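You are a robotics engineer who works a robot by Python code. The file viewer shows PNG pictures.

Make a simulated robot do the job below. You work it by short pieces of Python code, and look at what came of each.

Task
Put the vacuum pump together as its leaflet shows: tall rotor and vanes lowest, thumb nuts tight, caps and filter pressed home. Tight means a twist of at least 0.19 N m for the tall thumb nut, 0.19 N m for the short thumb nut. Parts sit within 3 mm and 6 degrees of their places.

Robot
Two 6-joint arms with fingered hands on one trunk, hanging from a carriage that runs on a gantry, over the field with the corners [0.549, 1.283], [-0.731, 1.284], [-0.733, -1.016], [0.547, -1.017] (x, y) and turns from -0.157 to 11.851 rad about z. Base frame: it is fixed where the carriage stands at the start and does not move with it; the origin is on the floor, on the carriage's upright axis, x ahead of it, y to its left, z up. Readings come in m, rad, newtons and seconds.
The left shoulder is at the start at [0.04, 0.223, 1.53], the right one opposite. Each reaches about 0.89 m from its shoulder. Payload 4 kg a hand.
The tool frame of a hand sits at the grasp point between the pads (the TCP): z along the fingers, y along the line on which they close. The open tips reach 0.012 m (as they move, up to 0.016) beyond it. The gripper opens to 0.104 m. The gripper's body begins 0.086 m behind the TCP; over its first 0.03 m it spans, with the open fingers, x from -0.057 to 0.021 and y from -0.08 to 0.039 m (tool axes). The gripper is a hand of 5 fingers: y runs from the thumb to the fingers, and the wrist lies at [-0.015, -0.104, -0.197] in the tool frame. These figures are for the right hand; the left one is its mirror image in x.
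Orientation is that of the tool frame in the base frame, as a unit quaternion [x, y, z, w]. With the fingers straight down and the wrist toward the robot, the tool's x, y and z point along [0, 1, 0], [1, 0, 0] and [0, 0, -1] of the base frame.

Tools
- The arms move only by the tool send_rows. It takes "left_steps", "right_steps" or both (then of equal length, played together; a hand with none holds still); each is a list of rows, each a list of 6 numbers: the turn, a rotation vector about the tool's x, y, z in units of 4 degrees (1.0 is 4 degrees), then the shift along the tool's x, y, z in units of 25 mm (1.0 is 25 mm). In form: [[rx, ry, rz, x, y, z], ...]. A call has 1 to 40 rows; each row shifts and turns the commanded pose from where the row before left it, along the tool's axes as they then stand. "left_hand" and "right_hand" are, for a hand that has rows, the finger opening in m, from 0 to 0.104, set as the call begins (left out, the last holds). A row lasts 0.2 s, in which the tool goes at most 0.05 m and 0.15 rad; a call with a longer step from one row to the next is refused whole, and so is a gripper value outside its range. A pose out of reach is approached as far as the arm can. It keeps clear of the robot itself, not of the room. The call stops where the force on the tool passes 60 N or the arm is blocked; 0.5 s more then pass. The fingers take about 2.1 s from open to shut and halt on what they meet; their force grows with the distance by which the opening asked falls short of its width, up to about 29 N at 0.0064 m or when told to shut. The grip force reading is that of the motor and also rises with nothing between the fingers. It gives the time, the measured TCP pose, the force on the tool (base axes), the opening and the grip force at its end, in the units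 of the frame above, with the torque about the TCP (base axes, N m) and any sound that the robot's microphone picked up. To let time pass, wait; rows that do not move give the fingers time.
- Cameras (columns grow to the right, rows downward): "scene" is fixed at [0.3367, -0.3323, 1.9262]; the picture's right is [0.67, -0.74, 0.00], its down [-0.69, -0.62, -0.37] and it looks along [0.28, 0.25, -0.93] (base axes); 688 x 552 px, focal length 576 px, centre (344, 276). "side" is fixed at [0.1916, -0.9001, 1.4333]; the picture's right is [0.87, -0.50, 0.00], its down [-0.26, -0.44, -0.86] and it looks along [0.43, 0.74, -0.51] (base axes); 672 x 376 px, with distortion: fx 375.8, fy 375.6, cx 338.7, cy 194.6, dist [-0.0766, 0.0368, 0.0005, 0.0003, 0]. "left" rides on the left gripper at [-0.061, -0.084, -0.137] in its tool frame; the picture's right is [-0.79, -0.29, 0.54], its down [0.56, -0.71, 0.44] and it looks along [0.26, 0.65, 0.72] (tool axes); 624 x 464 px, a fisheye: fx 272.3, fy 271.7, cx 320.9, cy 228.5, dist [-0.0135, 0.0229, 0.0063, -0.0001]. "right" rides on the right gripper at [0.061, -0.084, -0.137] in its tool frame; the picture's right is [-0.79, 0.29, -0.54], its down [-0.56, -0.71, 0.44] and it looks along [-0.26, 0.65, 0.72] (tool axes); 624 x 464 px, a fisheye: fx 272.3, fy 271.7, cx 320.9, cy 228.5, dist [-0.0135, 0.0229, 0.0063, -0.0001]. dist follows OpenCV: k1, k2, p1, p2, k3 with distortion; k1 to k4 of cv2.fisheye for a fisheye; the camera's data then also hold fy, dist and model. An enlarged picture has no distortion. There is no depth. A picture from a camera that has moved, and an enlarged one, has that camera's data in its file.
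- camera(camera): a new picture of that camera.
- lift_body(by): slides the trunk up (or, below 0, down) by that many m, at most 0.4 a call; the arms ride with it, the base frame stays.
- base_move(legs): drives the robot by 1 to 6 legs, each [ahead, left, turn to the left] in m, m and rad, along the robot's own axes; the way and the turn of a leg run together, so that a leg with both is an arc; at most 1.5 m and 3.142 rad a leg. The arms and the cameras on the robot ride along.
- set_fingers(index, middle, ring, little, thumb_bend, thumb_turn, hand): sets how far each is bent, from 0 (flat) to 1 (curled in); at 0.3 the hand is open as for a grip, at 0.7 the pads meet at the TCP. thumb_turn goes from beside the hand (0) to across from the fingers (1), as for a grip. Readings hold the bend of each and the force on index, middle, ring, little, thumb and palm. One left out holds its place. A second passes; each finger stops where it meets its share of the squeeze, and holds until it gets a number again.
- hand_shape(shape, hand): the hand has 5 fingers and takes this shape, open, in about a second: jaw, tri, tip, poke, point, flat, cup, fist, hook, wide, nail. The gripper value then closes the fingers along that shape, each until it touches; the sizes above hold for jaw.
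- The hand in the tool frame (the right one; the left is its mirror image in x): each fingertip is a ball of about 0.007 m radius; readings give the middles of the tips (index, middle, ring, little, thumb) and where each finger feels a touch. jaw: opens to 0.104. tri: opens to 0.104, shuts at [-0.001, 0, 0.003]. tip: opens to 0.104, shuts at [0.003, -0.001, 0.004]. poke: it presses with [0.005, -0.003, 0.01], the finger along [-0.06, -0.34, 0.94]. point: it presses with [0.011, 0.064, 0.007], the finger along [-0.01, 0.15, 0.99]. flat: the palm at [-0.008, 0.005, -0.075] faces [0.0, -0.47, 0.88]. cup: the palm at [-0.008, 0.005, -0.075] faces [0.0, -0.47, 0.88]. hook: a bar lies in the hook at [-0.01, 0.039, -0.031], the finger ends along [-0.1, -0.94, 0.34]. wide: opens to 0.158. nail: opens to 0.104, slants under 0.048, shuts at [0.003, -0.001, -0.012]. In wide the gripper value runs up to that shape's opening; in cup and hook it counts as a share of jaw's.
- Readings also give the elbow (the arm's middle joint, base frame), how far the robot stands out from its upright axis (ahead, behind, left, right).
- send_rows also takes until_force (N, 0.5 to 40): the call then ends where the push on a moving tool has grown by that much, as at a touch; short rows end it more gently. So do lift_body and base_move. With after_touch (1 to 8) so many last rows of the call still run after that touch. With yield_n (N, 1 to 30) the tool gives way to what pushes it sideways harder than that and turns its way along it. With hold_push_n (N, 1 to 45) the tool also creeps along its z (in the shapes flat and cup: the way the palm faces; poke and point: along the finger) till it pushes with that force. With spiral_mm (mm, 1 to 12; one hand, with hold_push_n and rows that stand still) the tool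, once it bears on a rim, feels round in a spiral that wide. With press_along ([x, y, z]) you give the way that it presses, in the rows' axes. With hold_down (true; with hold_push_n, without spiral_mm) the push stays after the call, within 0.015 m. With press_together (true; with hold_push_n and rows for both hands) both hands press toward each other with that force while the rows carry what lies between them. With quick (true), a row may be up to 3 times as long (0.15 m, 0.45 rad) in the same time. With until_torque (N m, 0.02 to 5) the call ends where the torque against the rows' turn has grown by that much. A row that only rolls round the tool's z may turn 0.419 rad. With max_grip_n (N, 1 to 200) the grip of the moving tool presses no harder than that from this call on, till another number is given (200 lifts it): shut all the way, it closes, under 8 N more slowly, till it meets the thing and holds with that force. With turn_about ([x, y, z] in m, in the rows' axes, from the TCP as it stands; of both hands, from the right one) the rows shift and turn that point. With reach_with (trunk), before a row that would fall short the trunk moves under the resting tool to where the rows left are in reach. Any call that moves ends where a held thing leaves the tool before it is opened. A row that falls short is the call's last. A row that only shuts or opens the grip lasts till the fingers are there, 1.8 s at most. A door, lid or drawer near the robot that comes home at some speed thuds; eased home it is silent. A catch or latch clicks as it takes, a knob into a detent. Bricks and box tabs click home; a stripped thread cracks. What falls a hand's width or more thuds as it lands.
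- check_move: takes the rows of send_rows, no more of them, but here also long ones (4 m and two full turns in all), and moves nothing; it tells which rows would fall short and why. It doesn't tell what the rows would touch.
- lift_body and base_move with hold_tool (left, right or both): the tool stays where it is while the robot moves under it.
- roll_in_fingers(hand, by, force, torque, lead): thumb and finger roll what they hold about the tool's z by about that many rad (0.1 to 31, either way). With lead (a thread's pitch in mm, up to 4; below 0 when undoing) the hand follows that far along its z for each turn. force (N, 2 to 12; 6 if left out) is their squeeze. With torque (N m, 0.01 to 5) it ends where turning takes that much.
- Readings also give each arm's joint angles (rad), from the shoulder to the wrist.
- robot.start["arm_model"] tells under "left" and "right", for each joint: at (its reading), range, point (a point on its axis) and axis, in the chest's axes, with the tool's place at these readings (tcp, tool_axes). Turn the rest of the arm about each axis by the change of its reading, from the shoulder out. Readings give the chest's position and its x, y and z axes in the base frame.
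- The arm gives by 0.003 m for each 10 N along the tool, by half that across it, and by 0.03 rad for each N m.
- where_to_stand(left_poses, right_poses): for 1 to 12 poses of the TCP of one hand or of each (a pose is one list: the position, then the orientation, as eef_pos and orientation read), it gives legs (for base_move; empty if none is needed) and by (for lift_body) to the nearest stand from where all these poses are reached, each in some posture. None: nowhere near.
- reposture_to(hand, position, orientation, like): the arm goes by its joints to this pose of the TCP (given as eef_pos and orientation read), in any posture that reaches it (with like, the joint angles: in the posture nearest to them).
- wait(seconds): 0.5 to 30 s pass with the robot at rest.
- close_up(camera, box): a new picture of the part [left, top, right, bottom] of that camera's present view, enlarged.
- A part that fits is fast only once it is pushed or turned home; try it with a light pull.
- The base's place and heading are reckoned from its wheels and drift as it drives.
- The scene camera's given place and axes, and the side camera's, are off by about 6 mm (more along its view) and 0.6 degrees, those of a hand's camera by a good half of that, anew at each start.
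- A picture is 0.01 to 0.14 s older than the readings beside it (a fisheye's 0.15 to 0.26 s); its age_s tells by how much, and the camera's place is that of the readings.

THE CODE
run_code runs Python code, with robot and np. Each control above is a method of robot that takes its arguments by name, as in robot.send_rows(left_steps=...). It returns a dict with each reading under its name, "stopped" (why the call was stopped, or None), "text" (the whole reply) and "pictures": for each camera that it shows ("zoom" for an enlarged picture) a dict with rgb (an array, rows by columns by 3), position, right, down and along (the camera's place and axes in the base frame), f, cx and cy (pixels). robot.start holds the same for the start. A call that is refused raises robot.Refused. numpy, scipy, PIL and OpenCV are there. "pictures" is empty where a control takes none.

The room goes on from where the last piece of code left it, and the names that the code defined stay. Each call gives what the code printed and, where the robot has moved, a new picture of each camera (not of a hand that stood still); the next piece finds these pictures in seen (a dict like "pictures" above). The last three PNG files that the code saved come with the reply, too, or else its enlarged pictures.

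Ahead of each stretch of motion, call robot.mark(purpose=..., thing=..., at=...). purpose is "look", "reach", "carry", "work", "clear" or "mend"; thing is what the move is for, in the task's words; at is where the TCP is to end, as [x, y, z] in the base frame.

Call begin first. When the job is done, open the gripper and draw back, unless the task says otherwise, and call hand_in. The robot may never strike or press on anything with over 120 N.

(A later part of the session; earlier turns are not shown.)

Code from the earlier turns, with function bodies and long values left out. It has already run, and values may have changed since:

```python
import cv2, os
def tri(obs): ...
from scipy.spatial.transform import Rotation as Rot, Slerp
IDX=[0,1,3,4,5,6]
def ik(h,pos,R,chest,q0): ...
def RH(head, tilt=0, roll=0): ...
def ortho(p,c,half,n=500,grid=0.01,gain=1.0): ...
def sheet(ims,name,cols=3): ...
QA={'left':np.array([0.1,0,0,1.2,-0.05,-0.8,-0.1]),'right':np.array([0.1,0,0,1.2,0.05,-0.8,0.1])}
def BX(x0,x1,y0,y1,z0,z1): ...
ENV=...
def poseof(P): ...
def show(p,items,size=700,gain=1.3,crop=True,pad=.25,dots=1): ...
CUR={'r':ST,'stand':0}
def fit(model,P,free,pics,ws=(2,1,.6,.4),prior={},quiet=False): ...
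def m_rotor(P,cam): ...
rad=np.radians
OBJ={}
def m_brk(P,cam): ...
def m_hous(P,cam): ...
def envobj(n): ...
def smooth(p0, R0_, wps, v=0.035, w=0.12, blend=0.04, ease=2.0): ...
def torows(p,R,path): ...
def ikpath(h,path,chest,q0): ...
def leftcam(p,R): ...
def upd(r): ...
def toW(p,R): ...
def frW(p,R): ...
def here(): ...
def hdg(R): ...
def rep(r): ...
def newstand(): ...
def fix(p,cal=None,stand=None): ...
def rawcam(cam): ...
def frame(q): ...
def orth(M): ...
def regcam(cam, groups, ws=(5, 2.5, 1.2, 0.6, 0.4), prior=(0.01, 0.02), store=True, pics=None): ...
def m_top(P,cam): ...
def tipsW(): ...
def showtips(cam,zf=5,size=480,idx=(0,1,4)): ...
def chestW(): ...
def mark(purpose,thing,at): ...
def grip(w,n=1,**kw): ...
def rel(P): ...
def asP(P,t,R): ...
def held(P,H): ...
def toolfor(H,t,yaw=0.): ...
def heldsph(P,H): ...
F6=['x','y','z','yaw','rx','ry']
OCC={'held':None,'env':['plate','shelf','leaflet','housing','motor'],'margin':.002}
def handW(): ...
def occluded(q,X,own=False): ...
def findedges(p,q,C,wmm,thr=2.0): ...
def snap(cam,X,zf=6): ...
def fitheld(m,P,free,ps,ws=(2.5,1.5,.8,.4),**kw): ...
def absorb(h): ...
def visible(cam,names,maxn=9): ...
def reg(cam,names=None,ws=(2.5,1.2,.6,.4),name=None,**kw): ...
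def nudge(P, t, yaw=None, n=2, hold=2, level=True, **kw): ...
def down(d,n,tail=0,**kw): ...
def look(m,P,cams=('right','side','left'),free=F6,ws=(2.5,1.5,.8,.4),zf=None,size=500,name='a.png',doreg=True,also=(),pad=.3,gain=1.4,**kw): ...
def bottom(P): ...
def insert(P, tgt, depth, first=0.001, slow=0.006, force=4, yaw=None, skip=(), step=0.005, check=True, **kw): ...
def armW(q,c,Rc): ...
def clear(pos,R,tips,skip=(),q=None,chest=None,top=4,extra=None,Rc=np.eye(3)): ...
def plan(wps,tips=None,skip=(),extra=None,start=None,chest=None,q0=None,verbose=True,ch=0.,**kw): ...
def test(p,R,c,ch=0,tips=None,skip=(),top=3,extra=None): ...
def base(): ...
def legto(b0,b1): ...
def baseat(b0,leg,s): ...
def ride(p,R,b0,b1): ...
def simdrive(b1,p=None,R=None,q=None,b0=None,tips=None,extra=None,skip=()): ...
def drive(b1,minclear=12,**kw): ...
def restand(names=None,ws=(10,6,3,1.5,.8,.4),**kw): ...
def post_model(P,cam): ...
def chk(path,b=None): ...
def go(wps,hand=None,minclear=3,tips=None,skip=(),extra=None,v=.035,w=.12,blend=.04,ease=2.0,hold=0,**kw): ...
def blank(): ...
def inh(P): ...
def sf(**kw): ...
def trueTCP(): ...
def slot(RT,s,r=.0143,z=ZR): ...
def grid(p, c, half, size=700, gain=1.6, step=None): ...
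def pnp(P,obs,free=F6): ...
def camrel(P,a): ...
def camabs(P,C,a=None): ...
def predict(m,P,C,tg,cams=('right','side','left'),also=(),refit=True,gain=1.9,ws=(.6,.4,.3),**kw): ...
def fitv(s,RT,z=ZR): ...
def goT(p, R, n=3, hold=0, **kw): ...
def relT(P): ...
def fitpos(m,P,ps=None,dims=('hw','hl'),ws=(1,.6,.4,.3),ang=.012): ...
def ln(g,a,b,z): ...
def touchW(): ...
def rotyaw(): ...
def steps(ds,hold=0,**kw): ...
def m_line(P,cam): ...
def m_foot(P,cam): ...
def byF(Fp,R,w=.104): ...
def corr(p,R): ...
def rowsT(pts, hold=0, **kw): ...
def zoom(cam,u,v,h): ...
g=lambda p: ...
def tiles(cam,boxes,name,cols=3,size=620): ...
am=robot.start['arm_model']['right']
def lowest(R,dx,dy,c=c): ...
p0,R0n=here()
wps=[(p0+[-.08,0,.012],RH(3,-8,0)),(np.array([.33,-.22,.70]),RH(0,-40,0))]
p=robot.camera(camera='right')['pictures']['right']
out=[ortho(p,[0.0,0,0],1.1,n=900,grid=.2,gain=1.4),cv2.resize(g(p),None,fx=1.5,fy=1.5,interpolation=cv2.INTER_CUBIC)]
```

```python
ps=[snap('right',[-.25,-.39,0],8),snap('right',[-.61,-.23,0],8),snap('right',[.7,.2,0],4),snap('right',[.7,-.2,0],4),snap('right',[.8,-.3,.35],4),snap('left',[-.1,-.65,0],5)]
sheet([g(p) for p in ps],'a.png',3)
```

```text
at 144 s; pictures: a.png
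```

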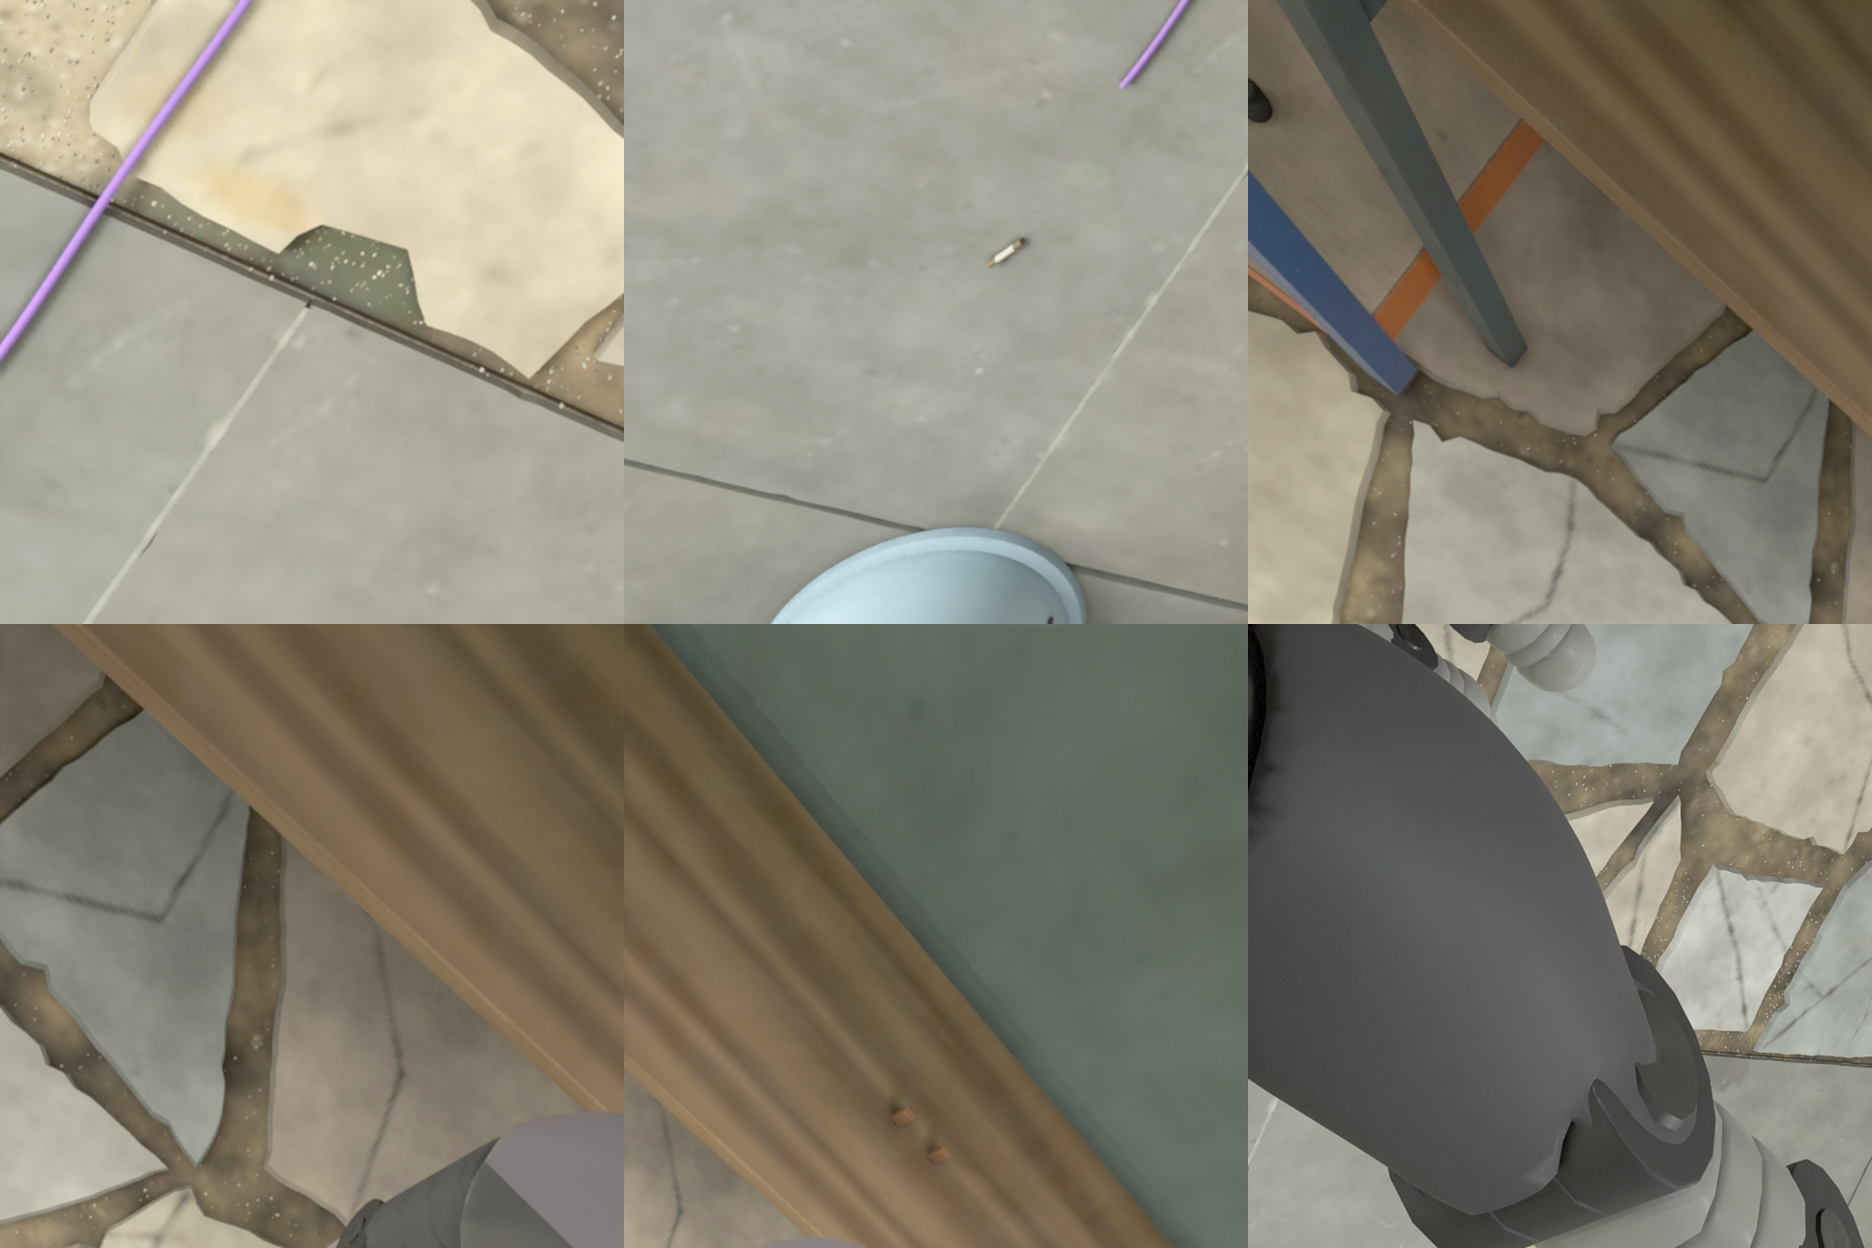

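```python
mark('mend','short rotor',[.33,-.22,.30])
r=upd(robot.lift_body(by=-.4));rep(r);print([l for l in r['text'].split('\n') if l.startswith(('trunk','chest pos','stands'))])
r=upd(robot.send_rows(right_steps=[[0.]*6]))
out=[]
for c in('right','left'):
    p=robot.camera(camera=c)['pictures'][c];im=(255*(p['rgb']/255.)**(1/1.9)).astype(np.uint8);out.append(cv2.resize(im,None,fx=1.5,fy=1.5,interpolation=cv2.INTER_CUBIC))
sheet(out,'a.png',2)
```

```text
t 149.2 stop:None W [ 0.328  -0.2213  0.3038] [ -0.22 -39.94  -0.21] F [0.2, 1.0, -0.9] M [-0.03, -0.03, -0.01] w 0.0905 ff [0.0, 0.0, 0.0, 0.0, 0.0, 0.0]
['trunk travel left (down, up): [-0.195, 0.605]', 'stands out: [0.266, 0.275, 0.432, 0.413]', 'chest position: [0.2098, 0.1329, 1.0228]']
at 150 s; pictures: scene, right, left, side, a.png
```

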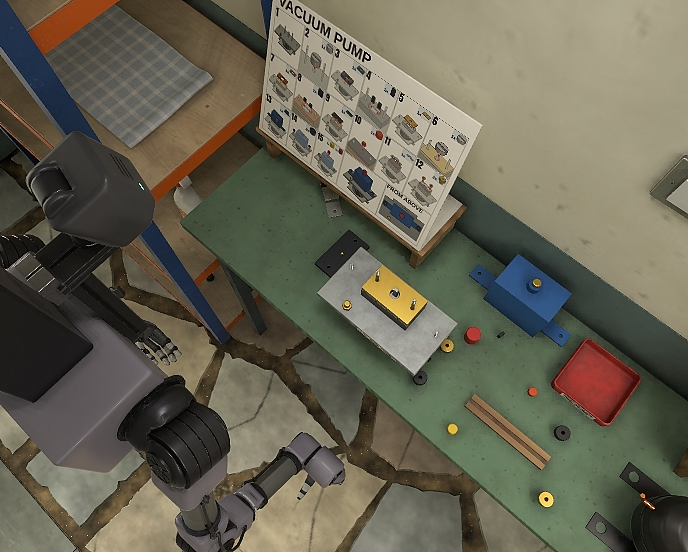

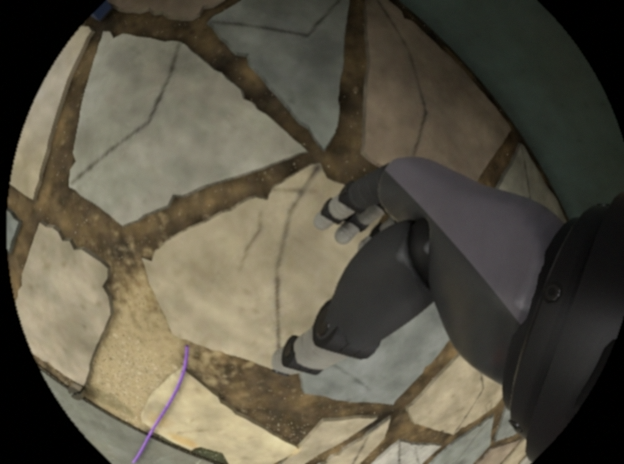

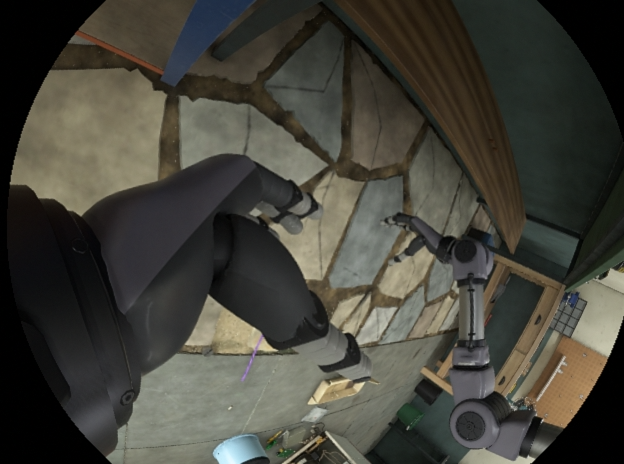

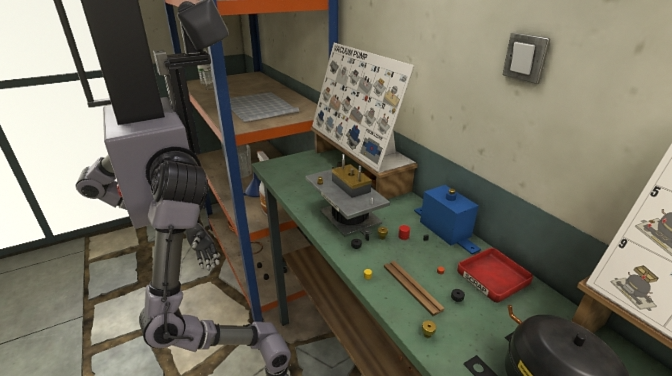

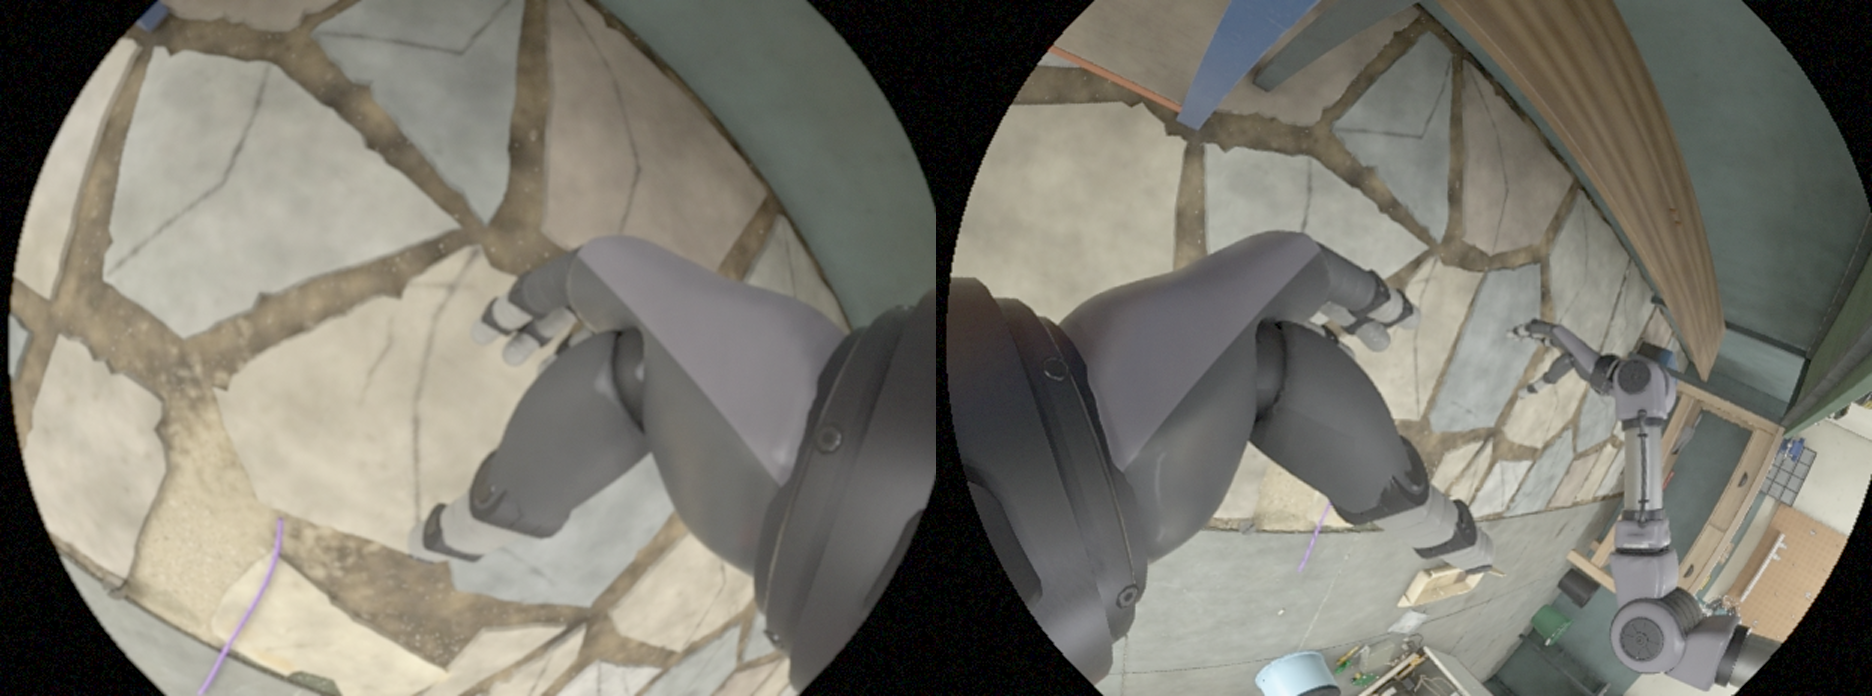

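```python
g2=lambda p:(255*(p['rgb']/255.)**(1/1.9)).astype(np.uint8)
ps=[snap('right',[-.27,-.03,0],6),snap('left',[.8,.15,0],5),snap('left',[.8,-.2,0],5),snap('left',[.8,-.7,0],6),snap('left',[.75,-1.3,0],8),snap('left',[-.27,-.03,0],8)]
sheet([g2(p) for p in ps],'a.png',3)
```

```text
at 150 s; pictures: a.png
```

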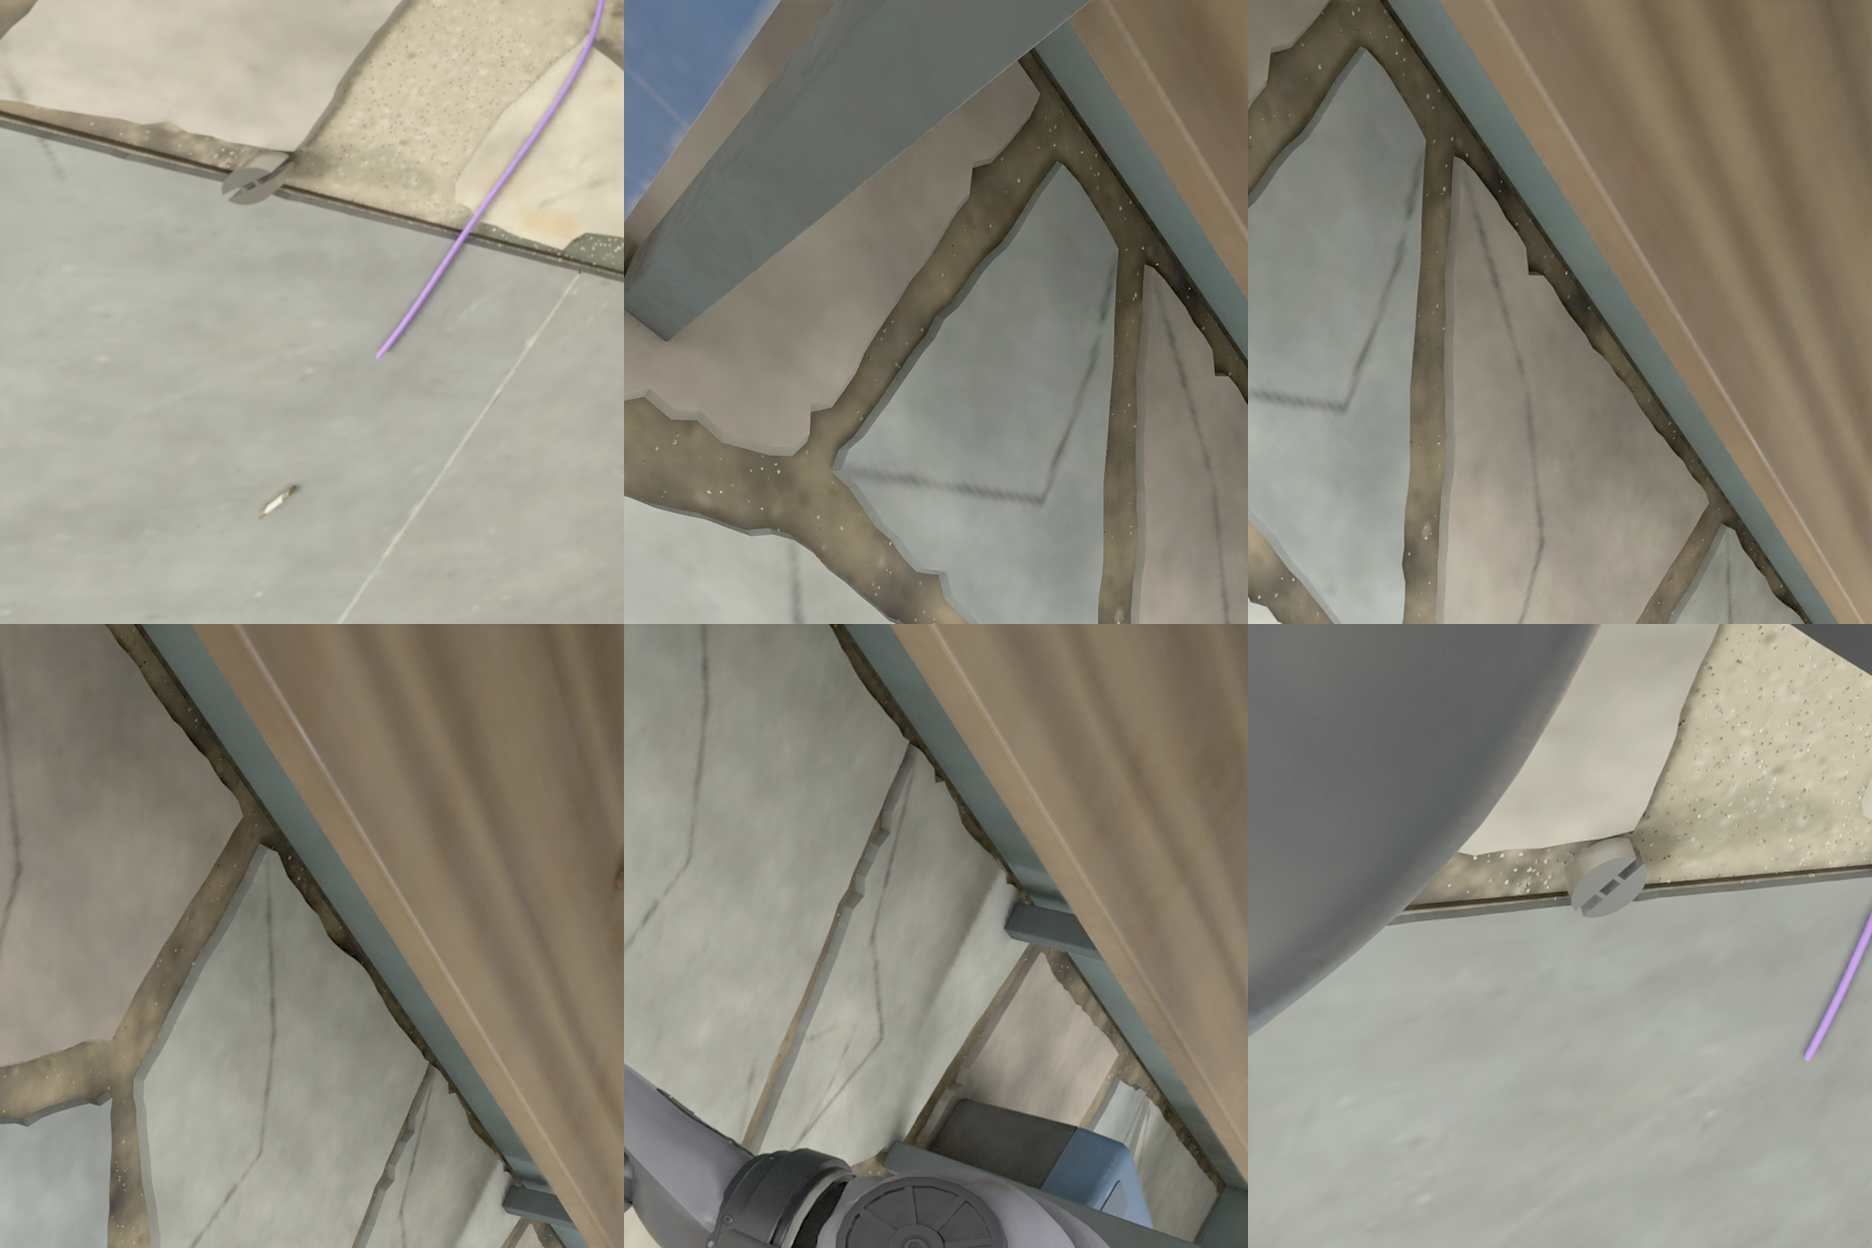

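```python
a,b=ps[0],ps[5]
X,e=tri([(fix(a),248,186),(fix(b),1609-1248,886-624)]);print(X,e)
ps2=[snap('right',X,16),snap('left',X,20)]
sheet([g2(p) for p in ps2],'b.png',2)
for p in ps2: print(p['f'],np.linalg.norm(fix(p)['position']-X))
best=None
oe=OCC['env'];OCC['env']=[]
pa=ortho(fix(ps2[1]),X,.04,n=500,gain=1.6);pa.save('c.png')
```

```text
[-0.2606 -0.0283  0.0121] [0.0012311535977940157, 0.0012311535977940387]
458.1 0.7705312337706142
2327.8 0.9749731349687905
at 150 s; pictures: b.png, c.png
```

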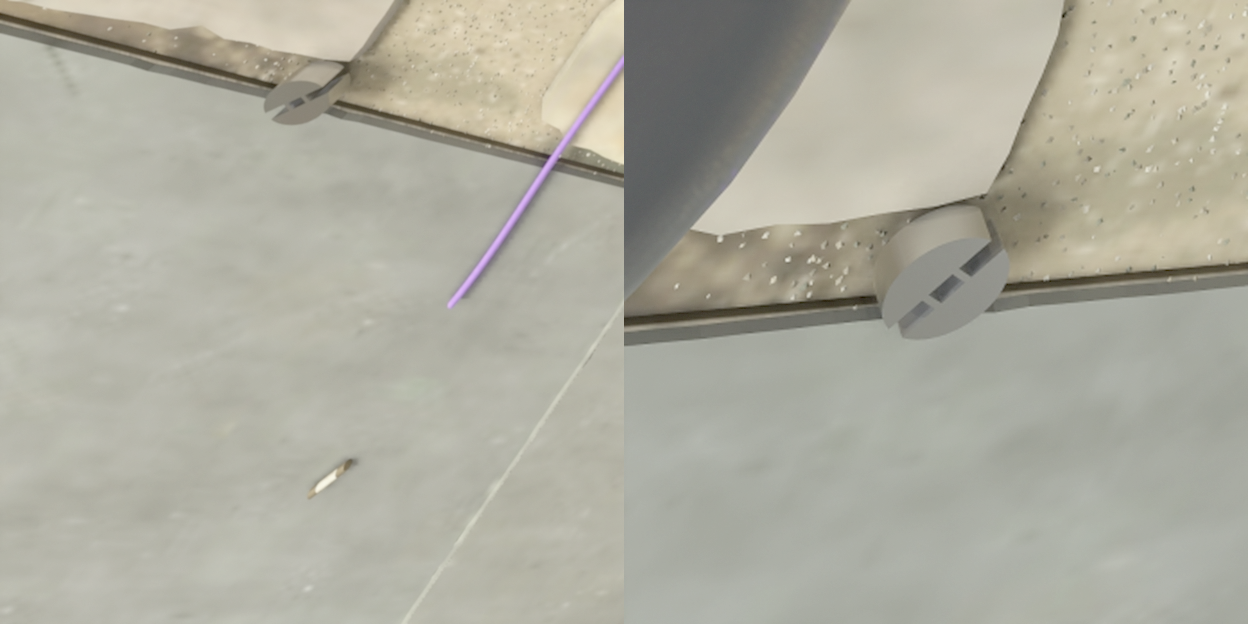

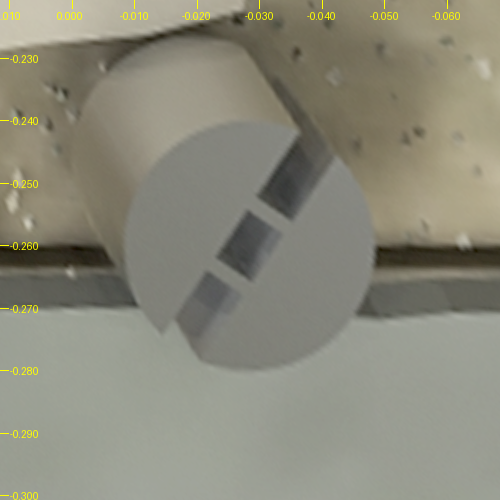

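```python
OCC['env']=oe
cl=np.array([0,0,.832]);res=[]
qc=np.array(CUR['r']['right_joint angles']);print(qc)
for hdn in(54,40,68):
  for ro in(0,5,-5):
    R=RH(hdn,1,ro)
    for dx in np.arange(-.05,.36,.05):
        for dy in np.arange(-.40,-.04,.05):
            for q0 in (qc,np.array([-.2,0,0,.8,-1.2,-.5,.3])):
                q,e=ik('right',np.array([dx,dy,.012]),R,cl,q0)
                if e<5e-4: res.append((hdn,ro,round(dx,2),round(dy,2),np.round(q[IDX],2)));break
res.sort(key=lambda t:-(min(t[4][2],.8)+min(abs(t[4][4]),.6)+min(t[4][1]+.1,.3)))
for t in res[:25]: print(t)
print(len(res))
```

```text
[-0.457  0.201  0.     1.482  0.204 -1.075 -0.019]
(54, 0, np.float64(0.0), np.float64(-0.25), array([-0.5 ,  0.22,  0.92,  1.75, -0.66, -2.39]))
(54, 0, np.float64(0.05), np.float64(-0.3), array([-0.39,  0.3 ,  0.85,  1.74, -0.72, -2.33]))
(54, 0, np.float64(0.05), np.float64(-0.25), array([-0.45,  0.21,  0.98,  1.59, -0.65, -2.21]))
(54, 0, np.float64(0.1), np.float64(-0.3), array([-0.32,  0.29,  0.87,  1.62, -0.72, -2.19]))
(54, 0, np.float64(0.1), np.float64(-0.25), array([-0.38,  0.2 ,  0.99,  1.46, -0.66, -2.08]))
(54, 0, np.float64(0.15), np.float64(-0.3), array([-0.23,  0.28,  0.83,  1.52, -0.73, -2.1 ]))
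(54, 5, np.float64(0.0), np.float64(-0.25), array([-0.47,  0.23,  0.9 ,  1.66, -0.71, -2.27]))
(54, 5, np.float64(0.05), np.float64(-0.3), array([-0.35,  0.31,  0.8 ,  1.67, -0.79, -2.23]))
(54, 5, np.float64(0.05), np.float64(-0.25), array([-0.41,  0.22,  0.95,  1.53, -0.72, -2.11]))
(54, 5, np.float64(0.1), np.float64(-0.3), array([-0.27,  0.3 ,  0.8 ,  1.57, -0.79, -2.12]))
(54, 5, np.float64(0.1), np.float64(-0.25), array([-0.33,  0.21,  0.95,  1.42, -0.73, -2.  ]))
(54, 5, np.float64(0.15), np.float64(-0.25), array([-0.23,  0.2 ,  0.9 ,  1.35, -0.75, -1.92]))
(54, -5, np.float64(0.0), np.float64(-0.25), array([-0.52,  0.22,  0.92,  1.88, -0.61, -2.57]))
(54, -5, np.float64(0.05), np.float64(-0.3), array([-0.43,  0.3 ,  0.87,  1.84, -0.66, -2.46]))
(54, -5, np.float64(0.1), np.float64(-0.3), array([-0.36,  0.28,  0.9 ,  1.69, -0.65, -2.3 ]))
(54, -5, np.float64(0.15), np.float64(-0.3), array([-0.27,  0.27,  0.89,  1.57, -0.66, -2.19]))
(54, -5, np.float64(0.2), np.float64(-0.3), array([-0.16,  0.26,  0.82,  1.49, -0.67, -2.12]))
(40, 0, np.float64(0.05), np.float64(-0.3), array([-0.43,  0.3 ,  0.86,  1.95, -0.61, -2.32]))
(40, 5, np.float64(0.0), np.float64(-0.25), array([-0.5 ,  0.23,  0.87,  1.92, -0.62, -2.31]))
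(40, 5, np.float64(0.05), np.float64(-0.3), array([-0.39,  0.31,  0.81,  1.88, -0.68, -2.21]))
(40, 5, np.float64(0.1), np.float64(-0.3), array([-0.33,  0.3 ,  0.85,  1.74, -0.66, -2.05]))
(40, 5, np.float64(0.15), np.float64(-0.3), array([-0.24,  0.28,  0.83,  1.62, -0.67, -1.94]))
(68, 0, np.float64(-0.05), np.float64(-0.25), array([-0.51,  0.23,  0.86,  1.65, -0.76, -2.56]))
(68, 0, np.float64(0.0), np.float64(-0.25), array([-0.47,  0.22,  0.94,  1.51, -0.76, -2.39]))
(68, 0, np.float64(0.05), np.float64(-0.3), array([-0.35,  0.3 ,  0.83,  1.54, -0.83, -2.37]))
431
at 150 s; pictures: none, as the robot has not moved
```

```python
RF=dict(OBJ['rotS'],x=-.260,y=-.029,z=.0135,yaw=rad(54),rx=0,ry=0)
mark('mend','short rotor',[-.26,-.029,.012])
r=drive((-.38,.221,0))
r=upd(robot.lift_body(by=-.19));rep(r);print([l for l in r['text'].split('\n') if l.startswith(('trunk','chest pos','stands'))])
ENV['floor']=BX(-2,2,-2,2,-.1,0)
Rg=RH(54,1,0);pgf=np.array([RF['x'],RF['y'],.0135])
wps=[(pgf+[0,0,.085],RH(30,-15,0)),(pgf+[0,0,.035],Rg)]
path=plan(wps,v=.03);print(chk(path))
path2=plan(wps+[(pgf-[0,0,.006],Rg)],v=.03);print(chk(path2))
```

```text
drive [-0.59   0.089  0.001] [(95.6, 'post_L', 'left', 0.0), (205.9, 'table_L', 'left', 0.0), (207.4, 'rack1_L', 'left', 0.0), (260.6, 'table', 'arm', 0.0), (275.3, 'plate', 'arm', 0.0)]
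t 153.4 stop:None W [-0.2856 -0.1272  0.3018] [ -0.46 -39.87  -0.38] F [0.1, -0.2, -0.4] M [0.02, -0.01, 0.0] w 0.0905 ff [0.0, 0.1, 0.0, 0.0, 0.1, 0.0]
  base [-0.4034  0.2238 -0.2148]
t 156.3 stop:None W [-0.2842 -0.1283  0.1125] [ -0.46 -39.87  -0.38] F [-0.6, -0.4, 0.1] M [0.02, 0.02, 0.01] w 0.0905 ff [0.1, 0.0, 0.1, 0.0, 0.0, 0.0]
['trunk travel left (down, up): [-0.005, 0.795]', 'stands out: [0.266, 0.275, 0.431, 0.413]', 'chest position: [-0.403, 0.2268, 0.8315]']
12 rows ikerr 0.0000 margins [0.58 0.44 0.95 1.65 0.95 1.24] |j6|>0.63 qend [-0.43  0.2   1.25  1.22 -0.7  -1.76] 
   [(37.4, 'floor', 't', 0.96), (712.0, 'rack0', 'l', 0.96), (722.9, 'post', 'l', 0.96), (806.1, 'rack1', 'arm', 0.0), (825.0, 'table', 'arm', 0.0), (884.1, 'plate', 'arm', 0.0)]
every row is in reach
14 rows ikerr 0.0000 margins [0.58 0.44 0.89 1.46 0.95 0.97] |j6|>0.63 qend [-0.27  0.19  0.92  1.41 -0.68 -2.03] 
   [(-3.6, 'floor', 't', 0.97), (712.0, 'rack0', 'l', 0.84), (722.9, 'post', 'l', 0.84), (806.1, 'rack1', 'arm', 0.0), (825.0, 'table', 'arm', 0.0), (884.1, 'plate', 'arm', 0.0)]
every row is in reach
at 156 s; pictures: scene, right, left, side
```

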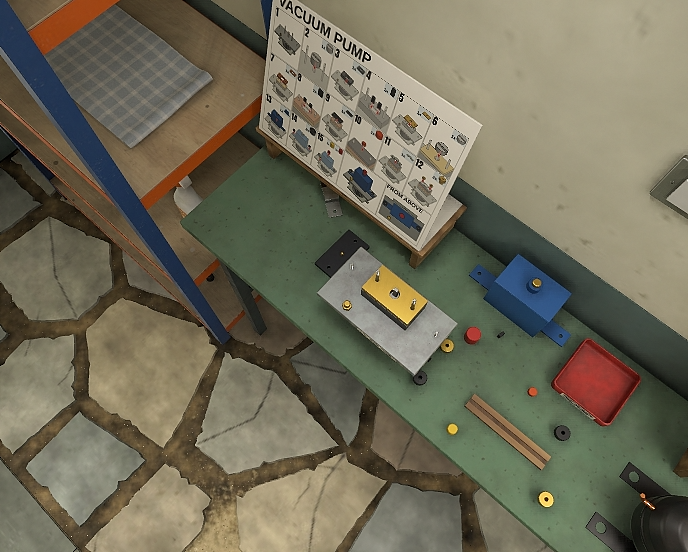

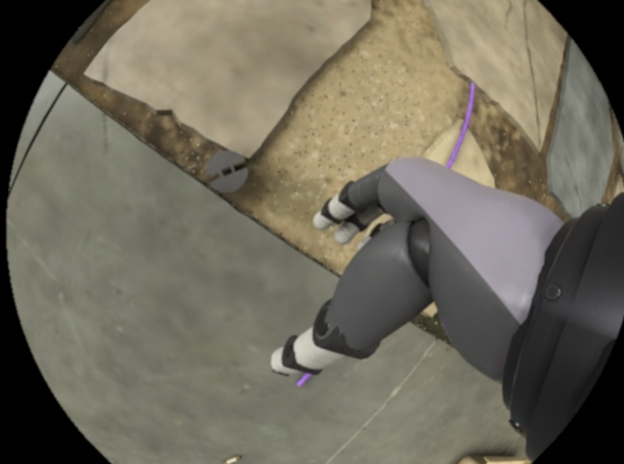

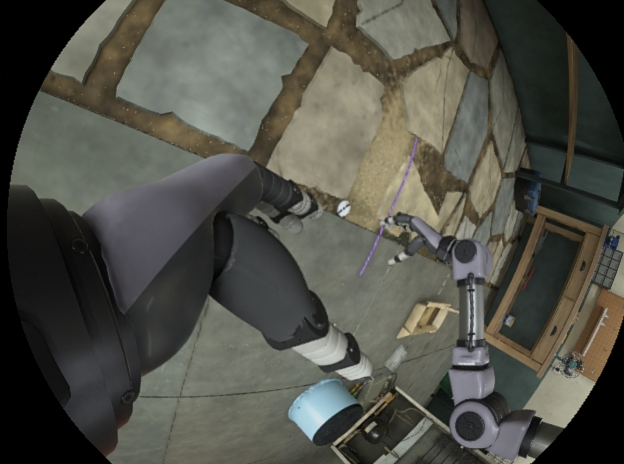

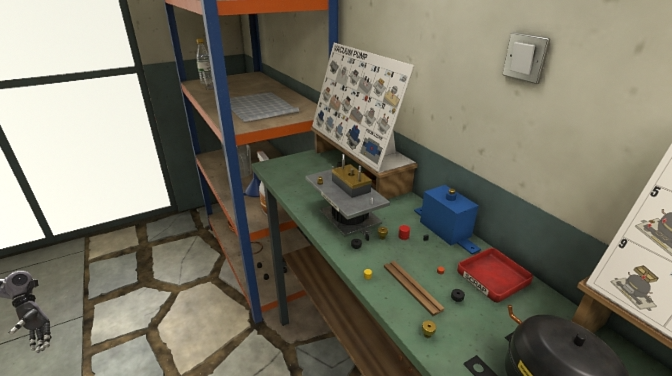

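```python
p=robot.camera(camera='right')['pictures']['right'];pl=robot.camera(camera='left')['pictures']['left']
X=np.array([RF['x'],RF['y'],.0135])
ps=[snap('right',X,4),snap('left',X,8)]
sheet([show(p,[(m_rotor,RF)],600,crop=False) for p in ps],'a.png',2)
```

```text
at 156 s; pictures: a.png
```

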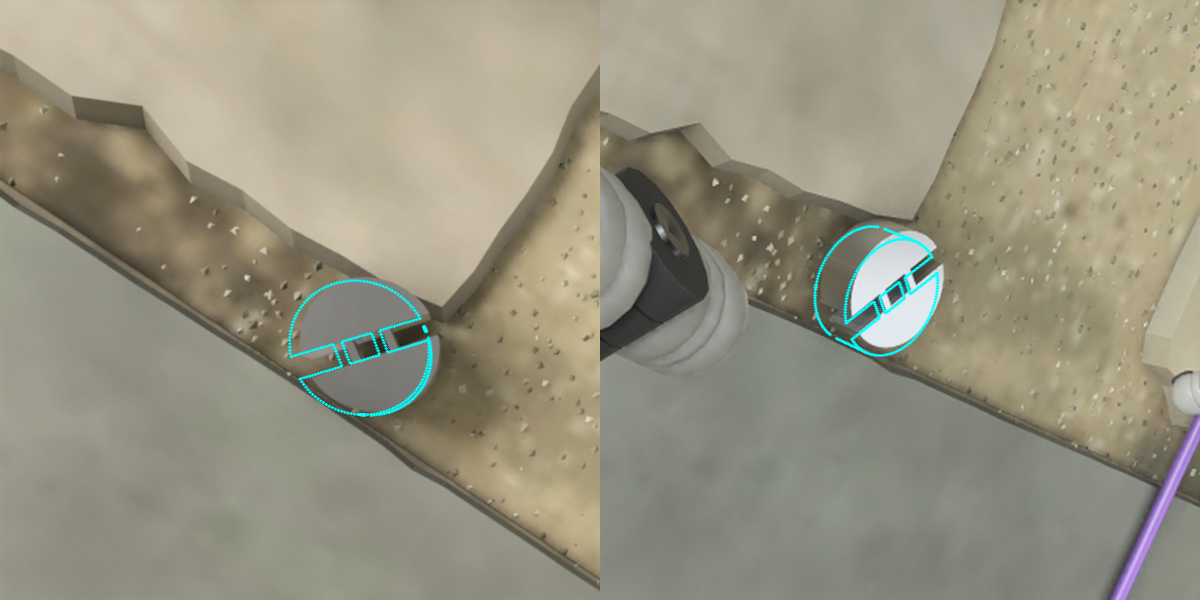

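```python
RF=fit(m_rotor,dict(RF,z=.0159),['x','y','z','yaw'],ps,(5,3,1.5,.8,.4))
Rg=RH(np.degrees(RF['yaw']),1,0);pgf=np.array([RF['x'],RF['y'],RF['z']-.002])
wps=[(pgf+[-.004,-.02,.075],RH(30,-15,0)),(pgf+[0,0,.03],Rg)]
r=go(wps,hand=.07,v=.03,w=.14,hold=2)
X=poseof(RF)[0];ps=[snap('right',X,4),snap('left',X,12)]
R1=fit(m_rotor,RF,['x','y','z','yaw'],ps[:1],(4,2,1,.5));R2=fit(m_rotor,RF,F6,ps,(4,2,1,.5))
sheet([show(p,[(m_rotor,R2)],600,crop=False) for p in ps],'a.png',2);inh(R1);inh(R2)
```

```text
{'x': -256.98, 'y': -30.78, 'z': 12.46, 'yaw': 56.09} [('right', 308, 0.51), ('left', 324, 0.82)]
11 rows ikerr 0.0000 margins [0.61 0.48 1.   1.63 0.95 1.18] |j6|>0.62 qend [-0.39  0.2   1.19  1.24 -0.72 -1.82] 
   [(29.3, 'floor', 't', 0.96), (709.2, 'rack0', 'l', 0.96), (720.1, 'post', 'l', 0.96), (806.1, 'rack1', 'arm', 0.0), (825.0, 'table', 'arm', 0.0), (884.1, 'plate', 'arm', 0.0)]
t 159.3 stop:None W [-0.2573 -0.0309  0.0411] [56.29  1.3  -0.32] F [-0.2, -0.1, 1.2] M [-0.03, -0.02, 0.01] w 0.0697 ff [0.1, 0.0, 0.0, 0.1, 0.1, 0.1]
  > right joints allow a turn about the tool's z of: [0.873, -1.92]
  miss mm [-0.28 -0.1   0.64] deg [ 0.07 -0.43  0.19]
{'x': -254.8, 'y': -29.46, 'z': 14.34, 'yaw': 56.86} [('right', 324, 0.94)]
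{'x': -255.0, 'y': -29.53, 'z': 14.74, 'yaw': 56.86, 'rx': -0.19, 'ry': 0.33} [('right', 323, 0.95), ('left', 162, 0.56)]
in hand [-1.1  1.9 26.8] [0.3 1.3 0.6]
in hand [-1.   1.8 26.4] [0.5 1.6 0.6]
at 159 s; pictures: scene, right, side, a.png
```

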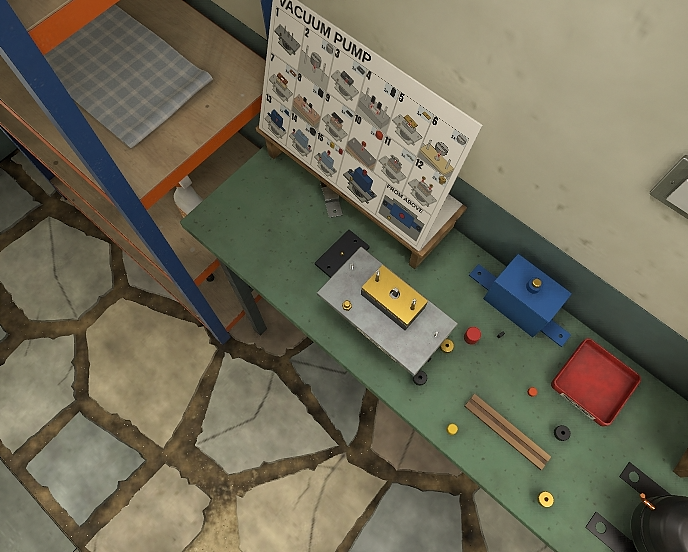

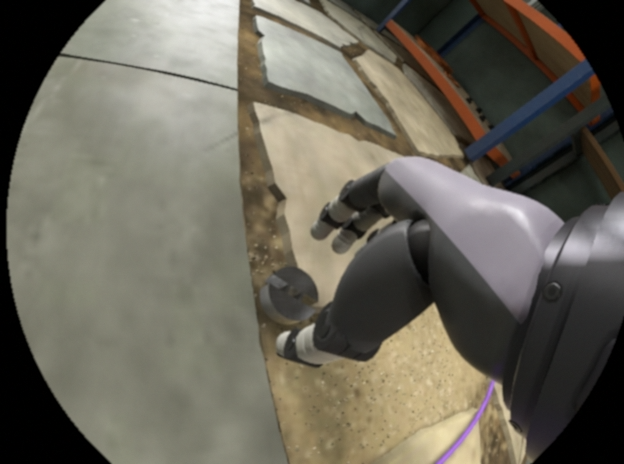

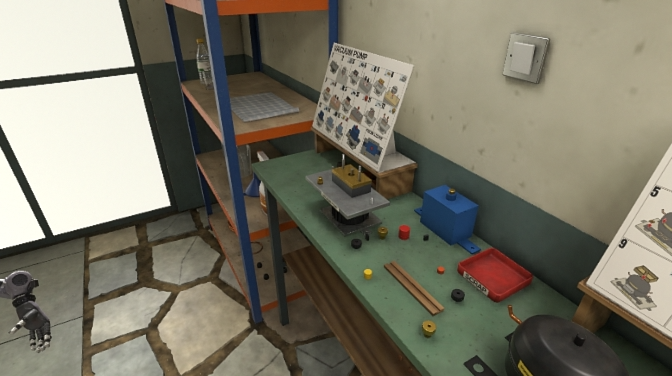

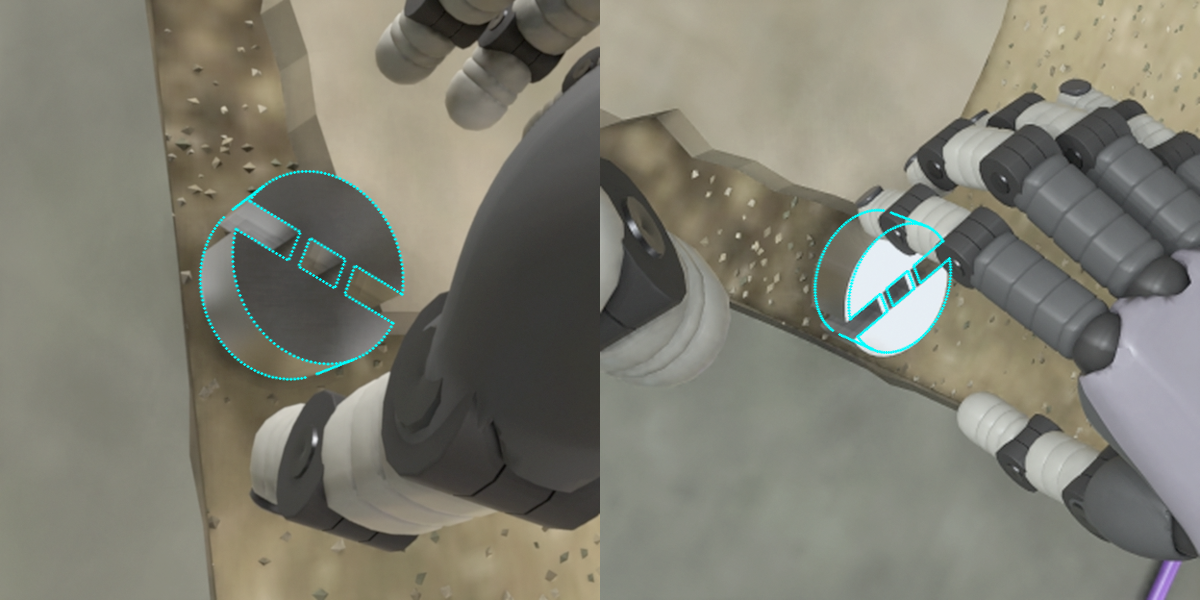

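```python
p0,R0n=here();Rg=RH(56.9,1,0);p1=poseof(R1)[0]-Rg@np.array([-.0007,0,-.002])
sl=Slerp([0,1],Rot.from_matrix([R0n,Rg]))
path=[(p0+(p1-p0)*a,sl(a).as_matrix()) for a in(.3,.6,.85,1)]
r=upd(robot.send_rows(right_steps=torows(p0,R0n,path),until_force=3));rep(r)
r=grip(.020,3);print(r.get('right_touch'))
p,R=here();P=dict(R1);ps=[snap('right',poseof(P)[0],3.5),snap('left',poseof(P)[0],12)]
P=fitheld(m_rotor,P,F6,ps[:1],(4,2,1,.5));inh(P)
sheet([show(p,[(m_rotor,P)],600,crop=False) for p in ps],'a.png',2)
```

```text
t 161.3 stop:stopped in row 4 (right hand): the force on the tool changed by as much as was asked; the commanded pose now lies on the row's line, as far along as the tool got W [-0.2544 -0.0266  0.0124] [56.86  0.74  0.34] F [-0.2, 0.0, 1.4] M [-0.06, 0.02, 0.02] w 0.0697 ff [0.0, 0.0, 0.1, 0.0, 0.9, 0.0]
  > right joints allow a turn about the tool's z of: [0.873, -1.92]
  > stopped in row 4 (right hand): the force on the tool changed by as much as was asked; the commanded pose now lies on the row's line, as far along as the tool got
t 163.4 stop:None W [-0.256  -0.0287  0.0119] [56.65  0.88  0.26] F [-0.9, -1.1, 3.5] M [0.03, -0.03, 0.06] w 0.0235 ff [15.3, 8.7, 0.1, 0.1, 24.7, 0.0]
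  > right joints allow a turn about the tool's z of: [0.873, -1.92]
  tips [[0.0078, 0.0211, 0.0044], [-0.0103, 0.0193, 0.0043], [-0.0271, 0.0133, -0.0006], [-0.0463, 0.0135, -0.0125], [-0.0011, -0.0268, 0.0029]] grip 21.0 bend [0.59, 0.6, 0.66, 0.66, 0.57, 1.0]
[[0.0059, 0.0168, 0.0039], [-0.0087, 0.016, 0.0041], None, None, [-0.0014, -0.0222, 0.0029]]
{'x': -256.08, 'y': -28.69, 'z': 13.69, 'yaw': 58.09, 'rx': -0.3, 'ry': 0.66} [('right', 215, 0.9)]
in hand [ 0.1 -0.1 -1.8] [0.2 1.5 1.4]
at 163 s; pictures: scene, right, side, a.png
```

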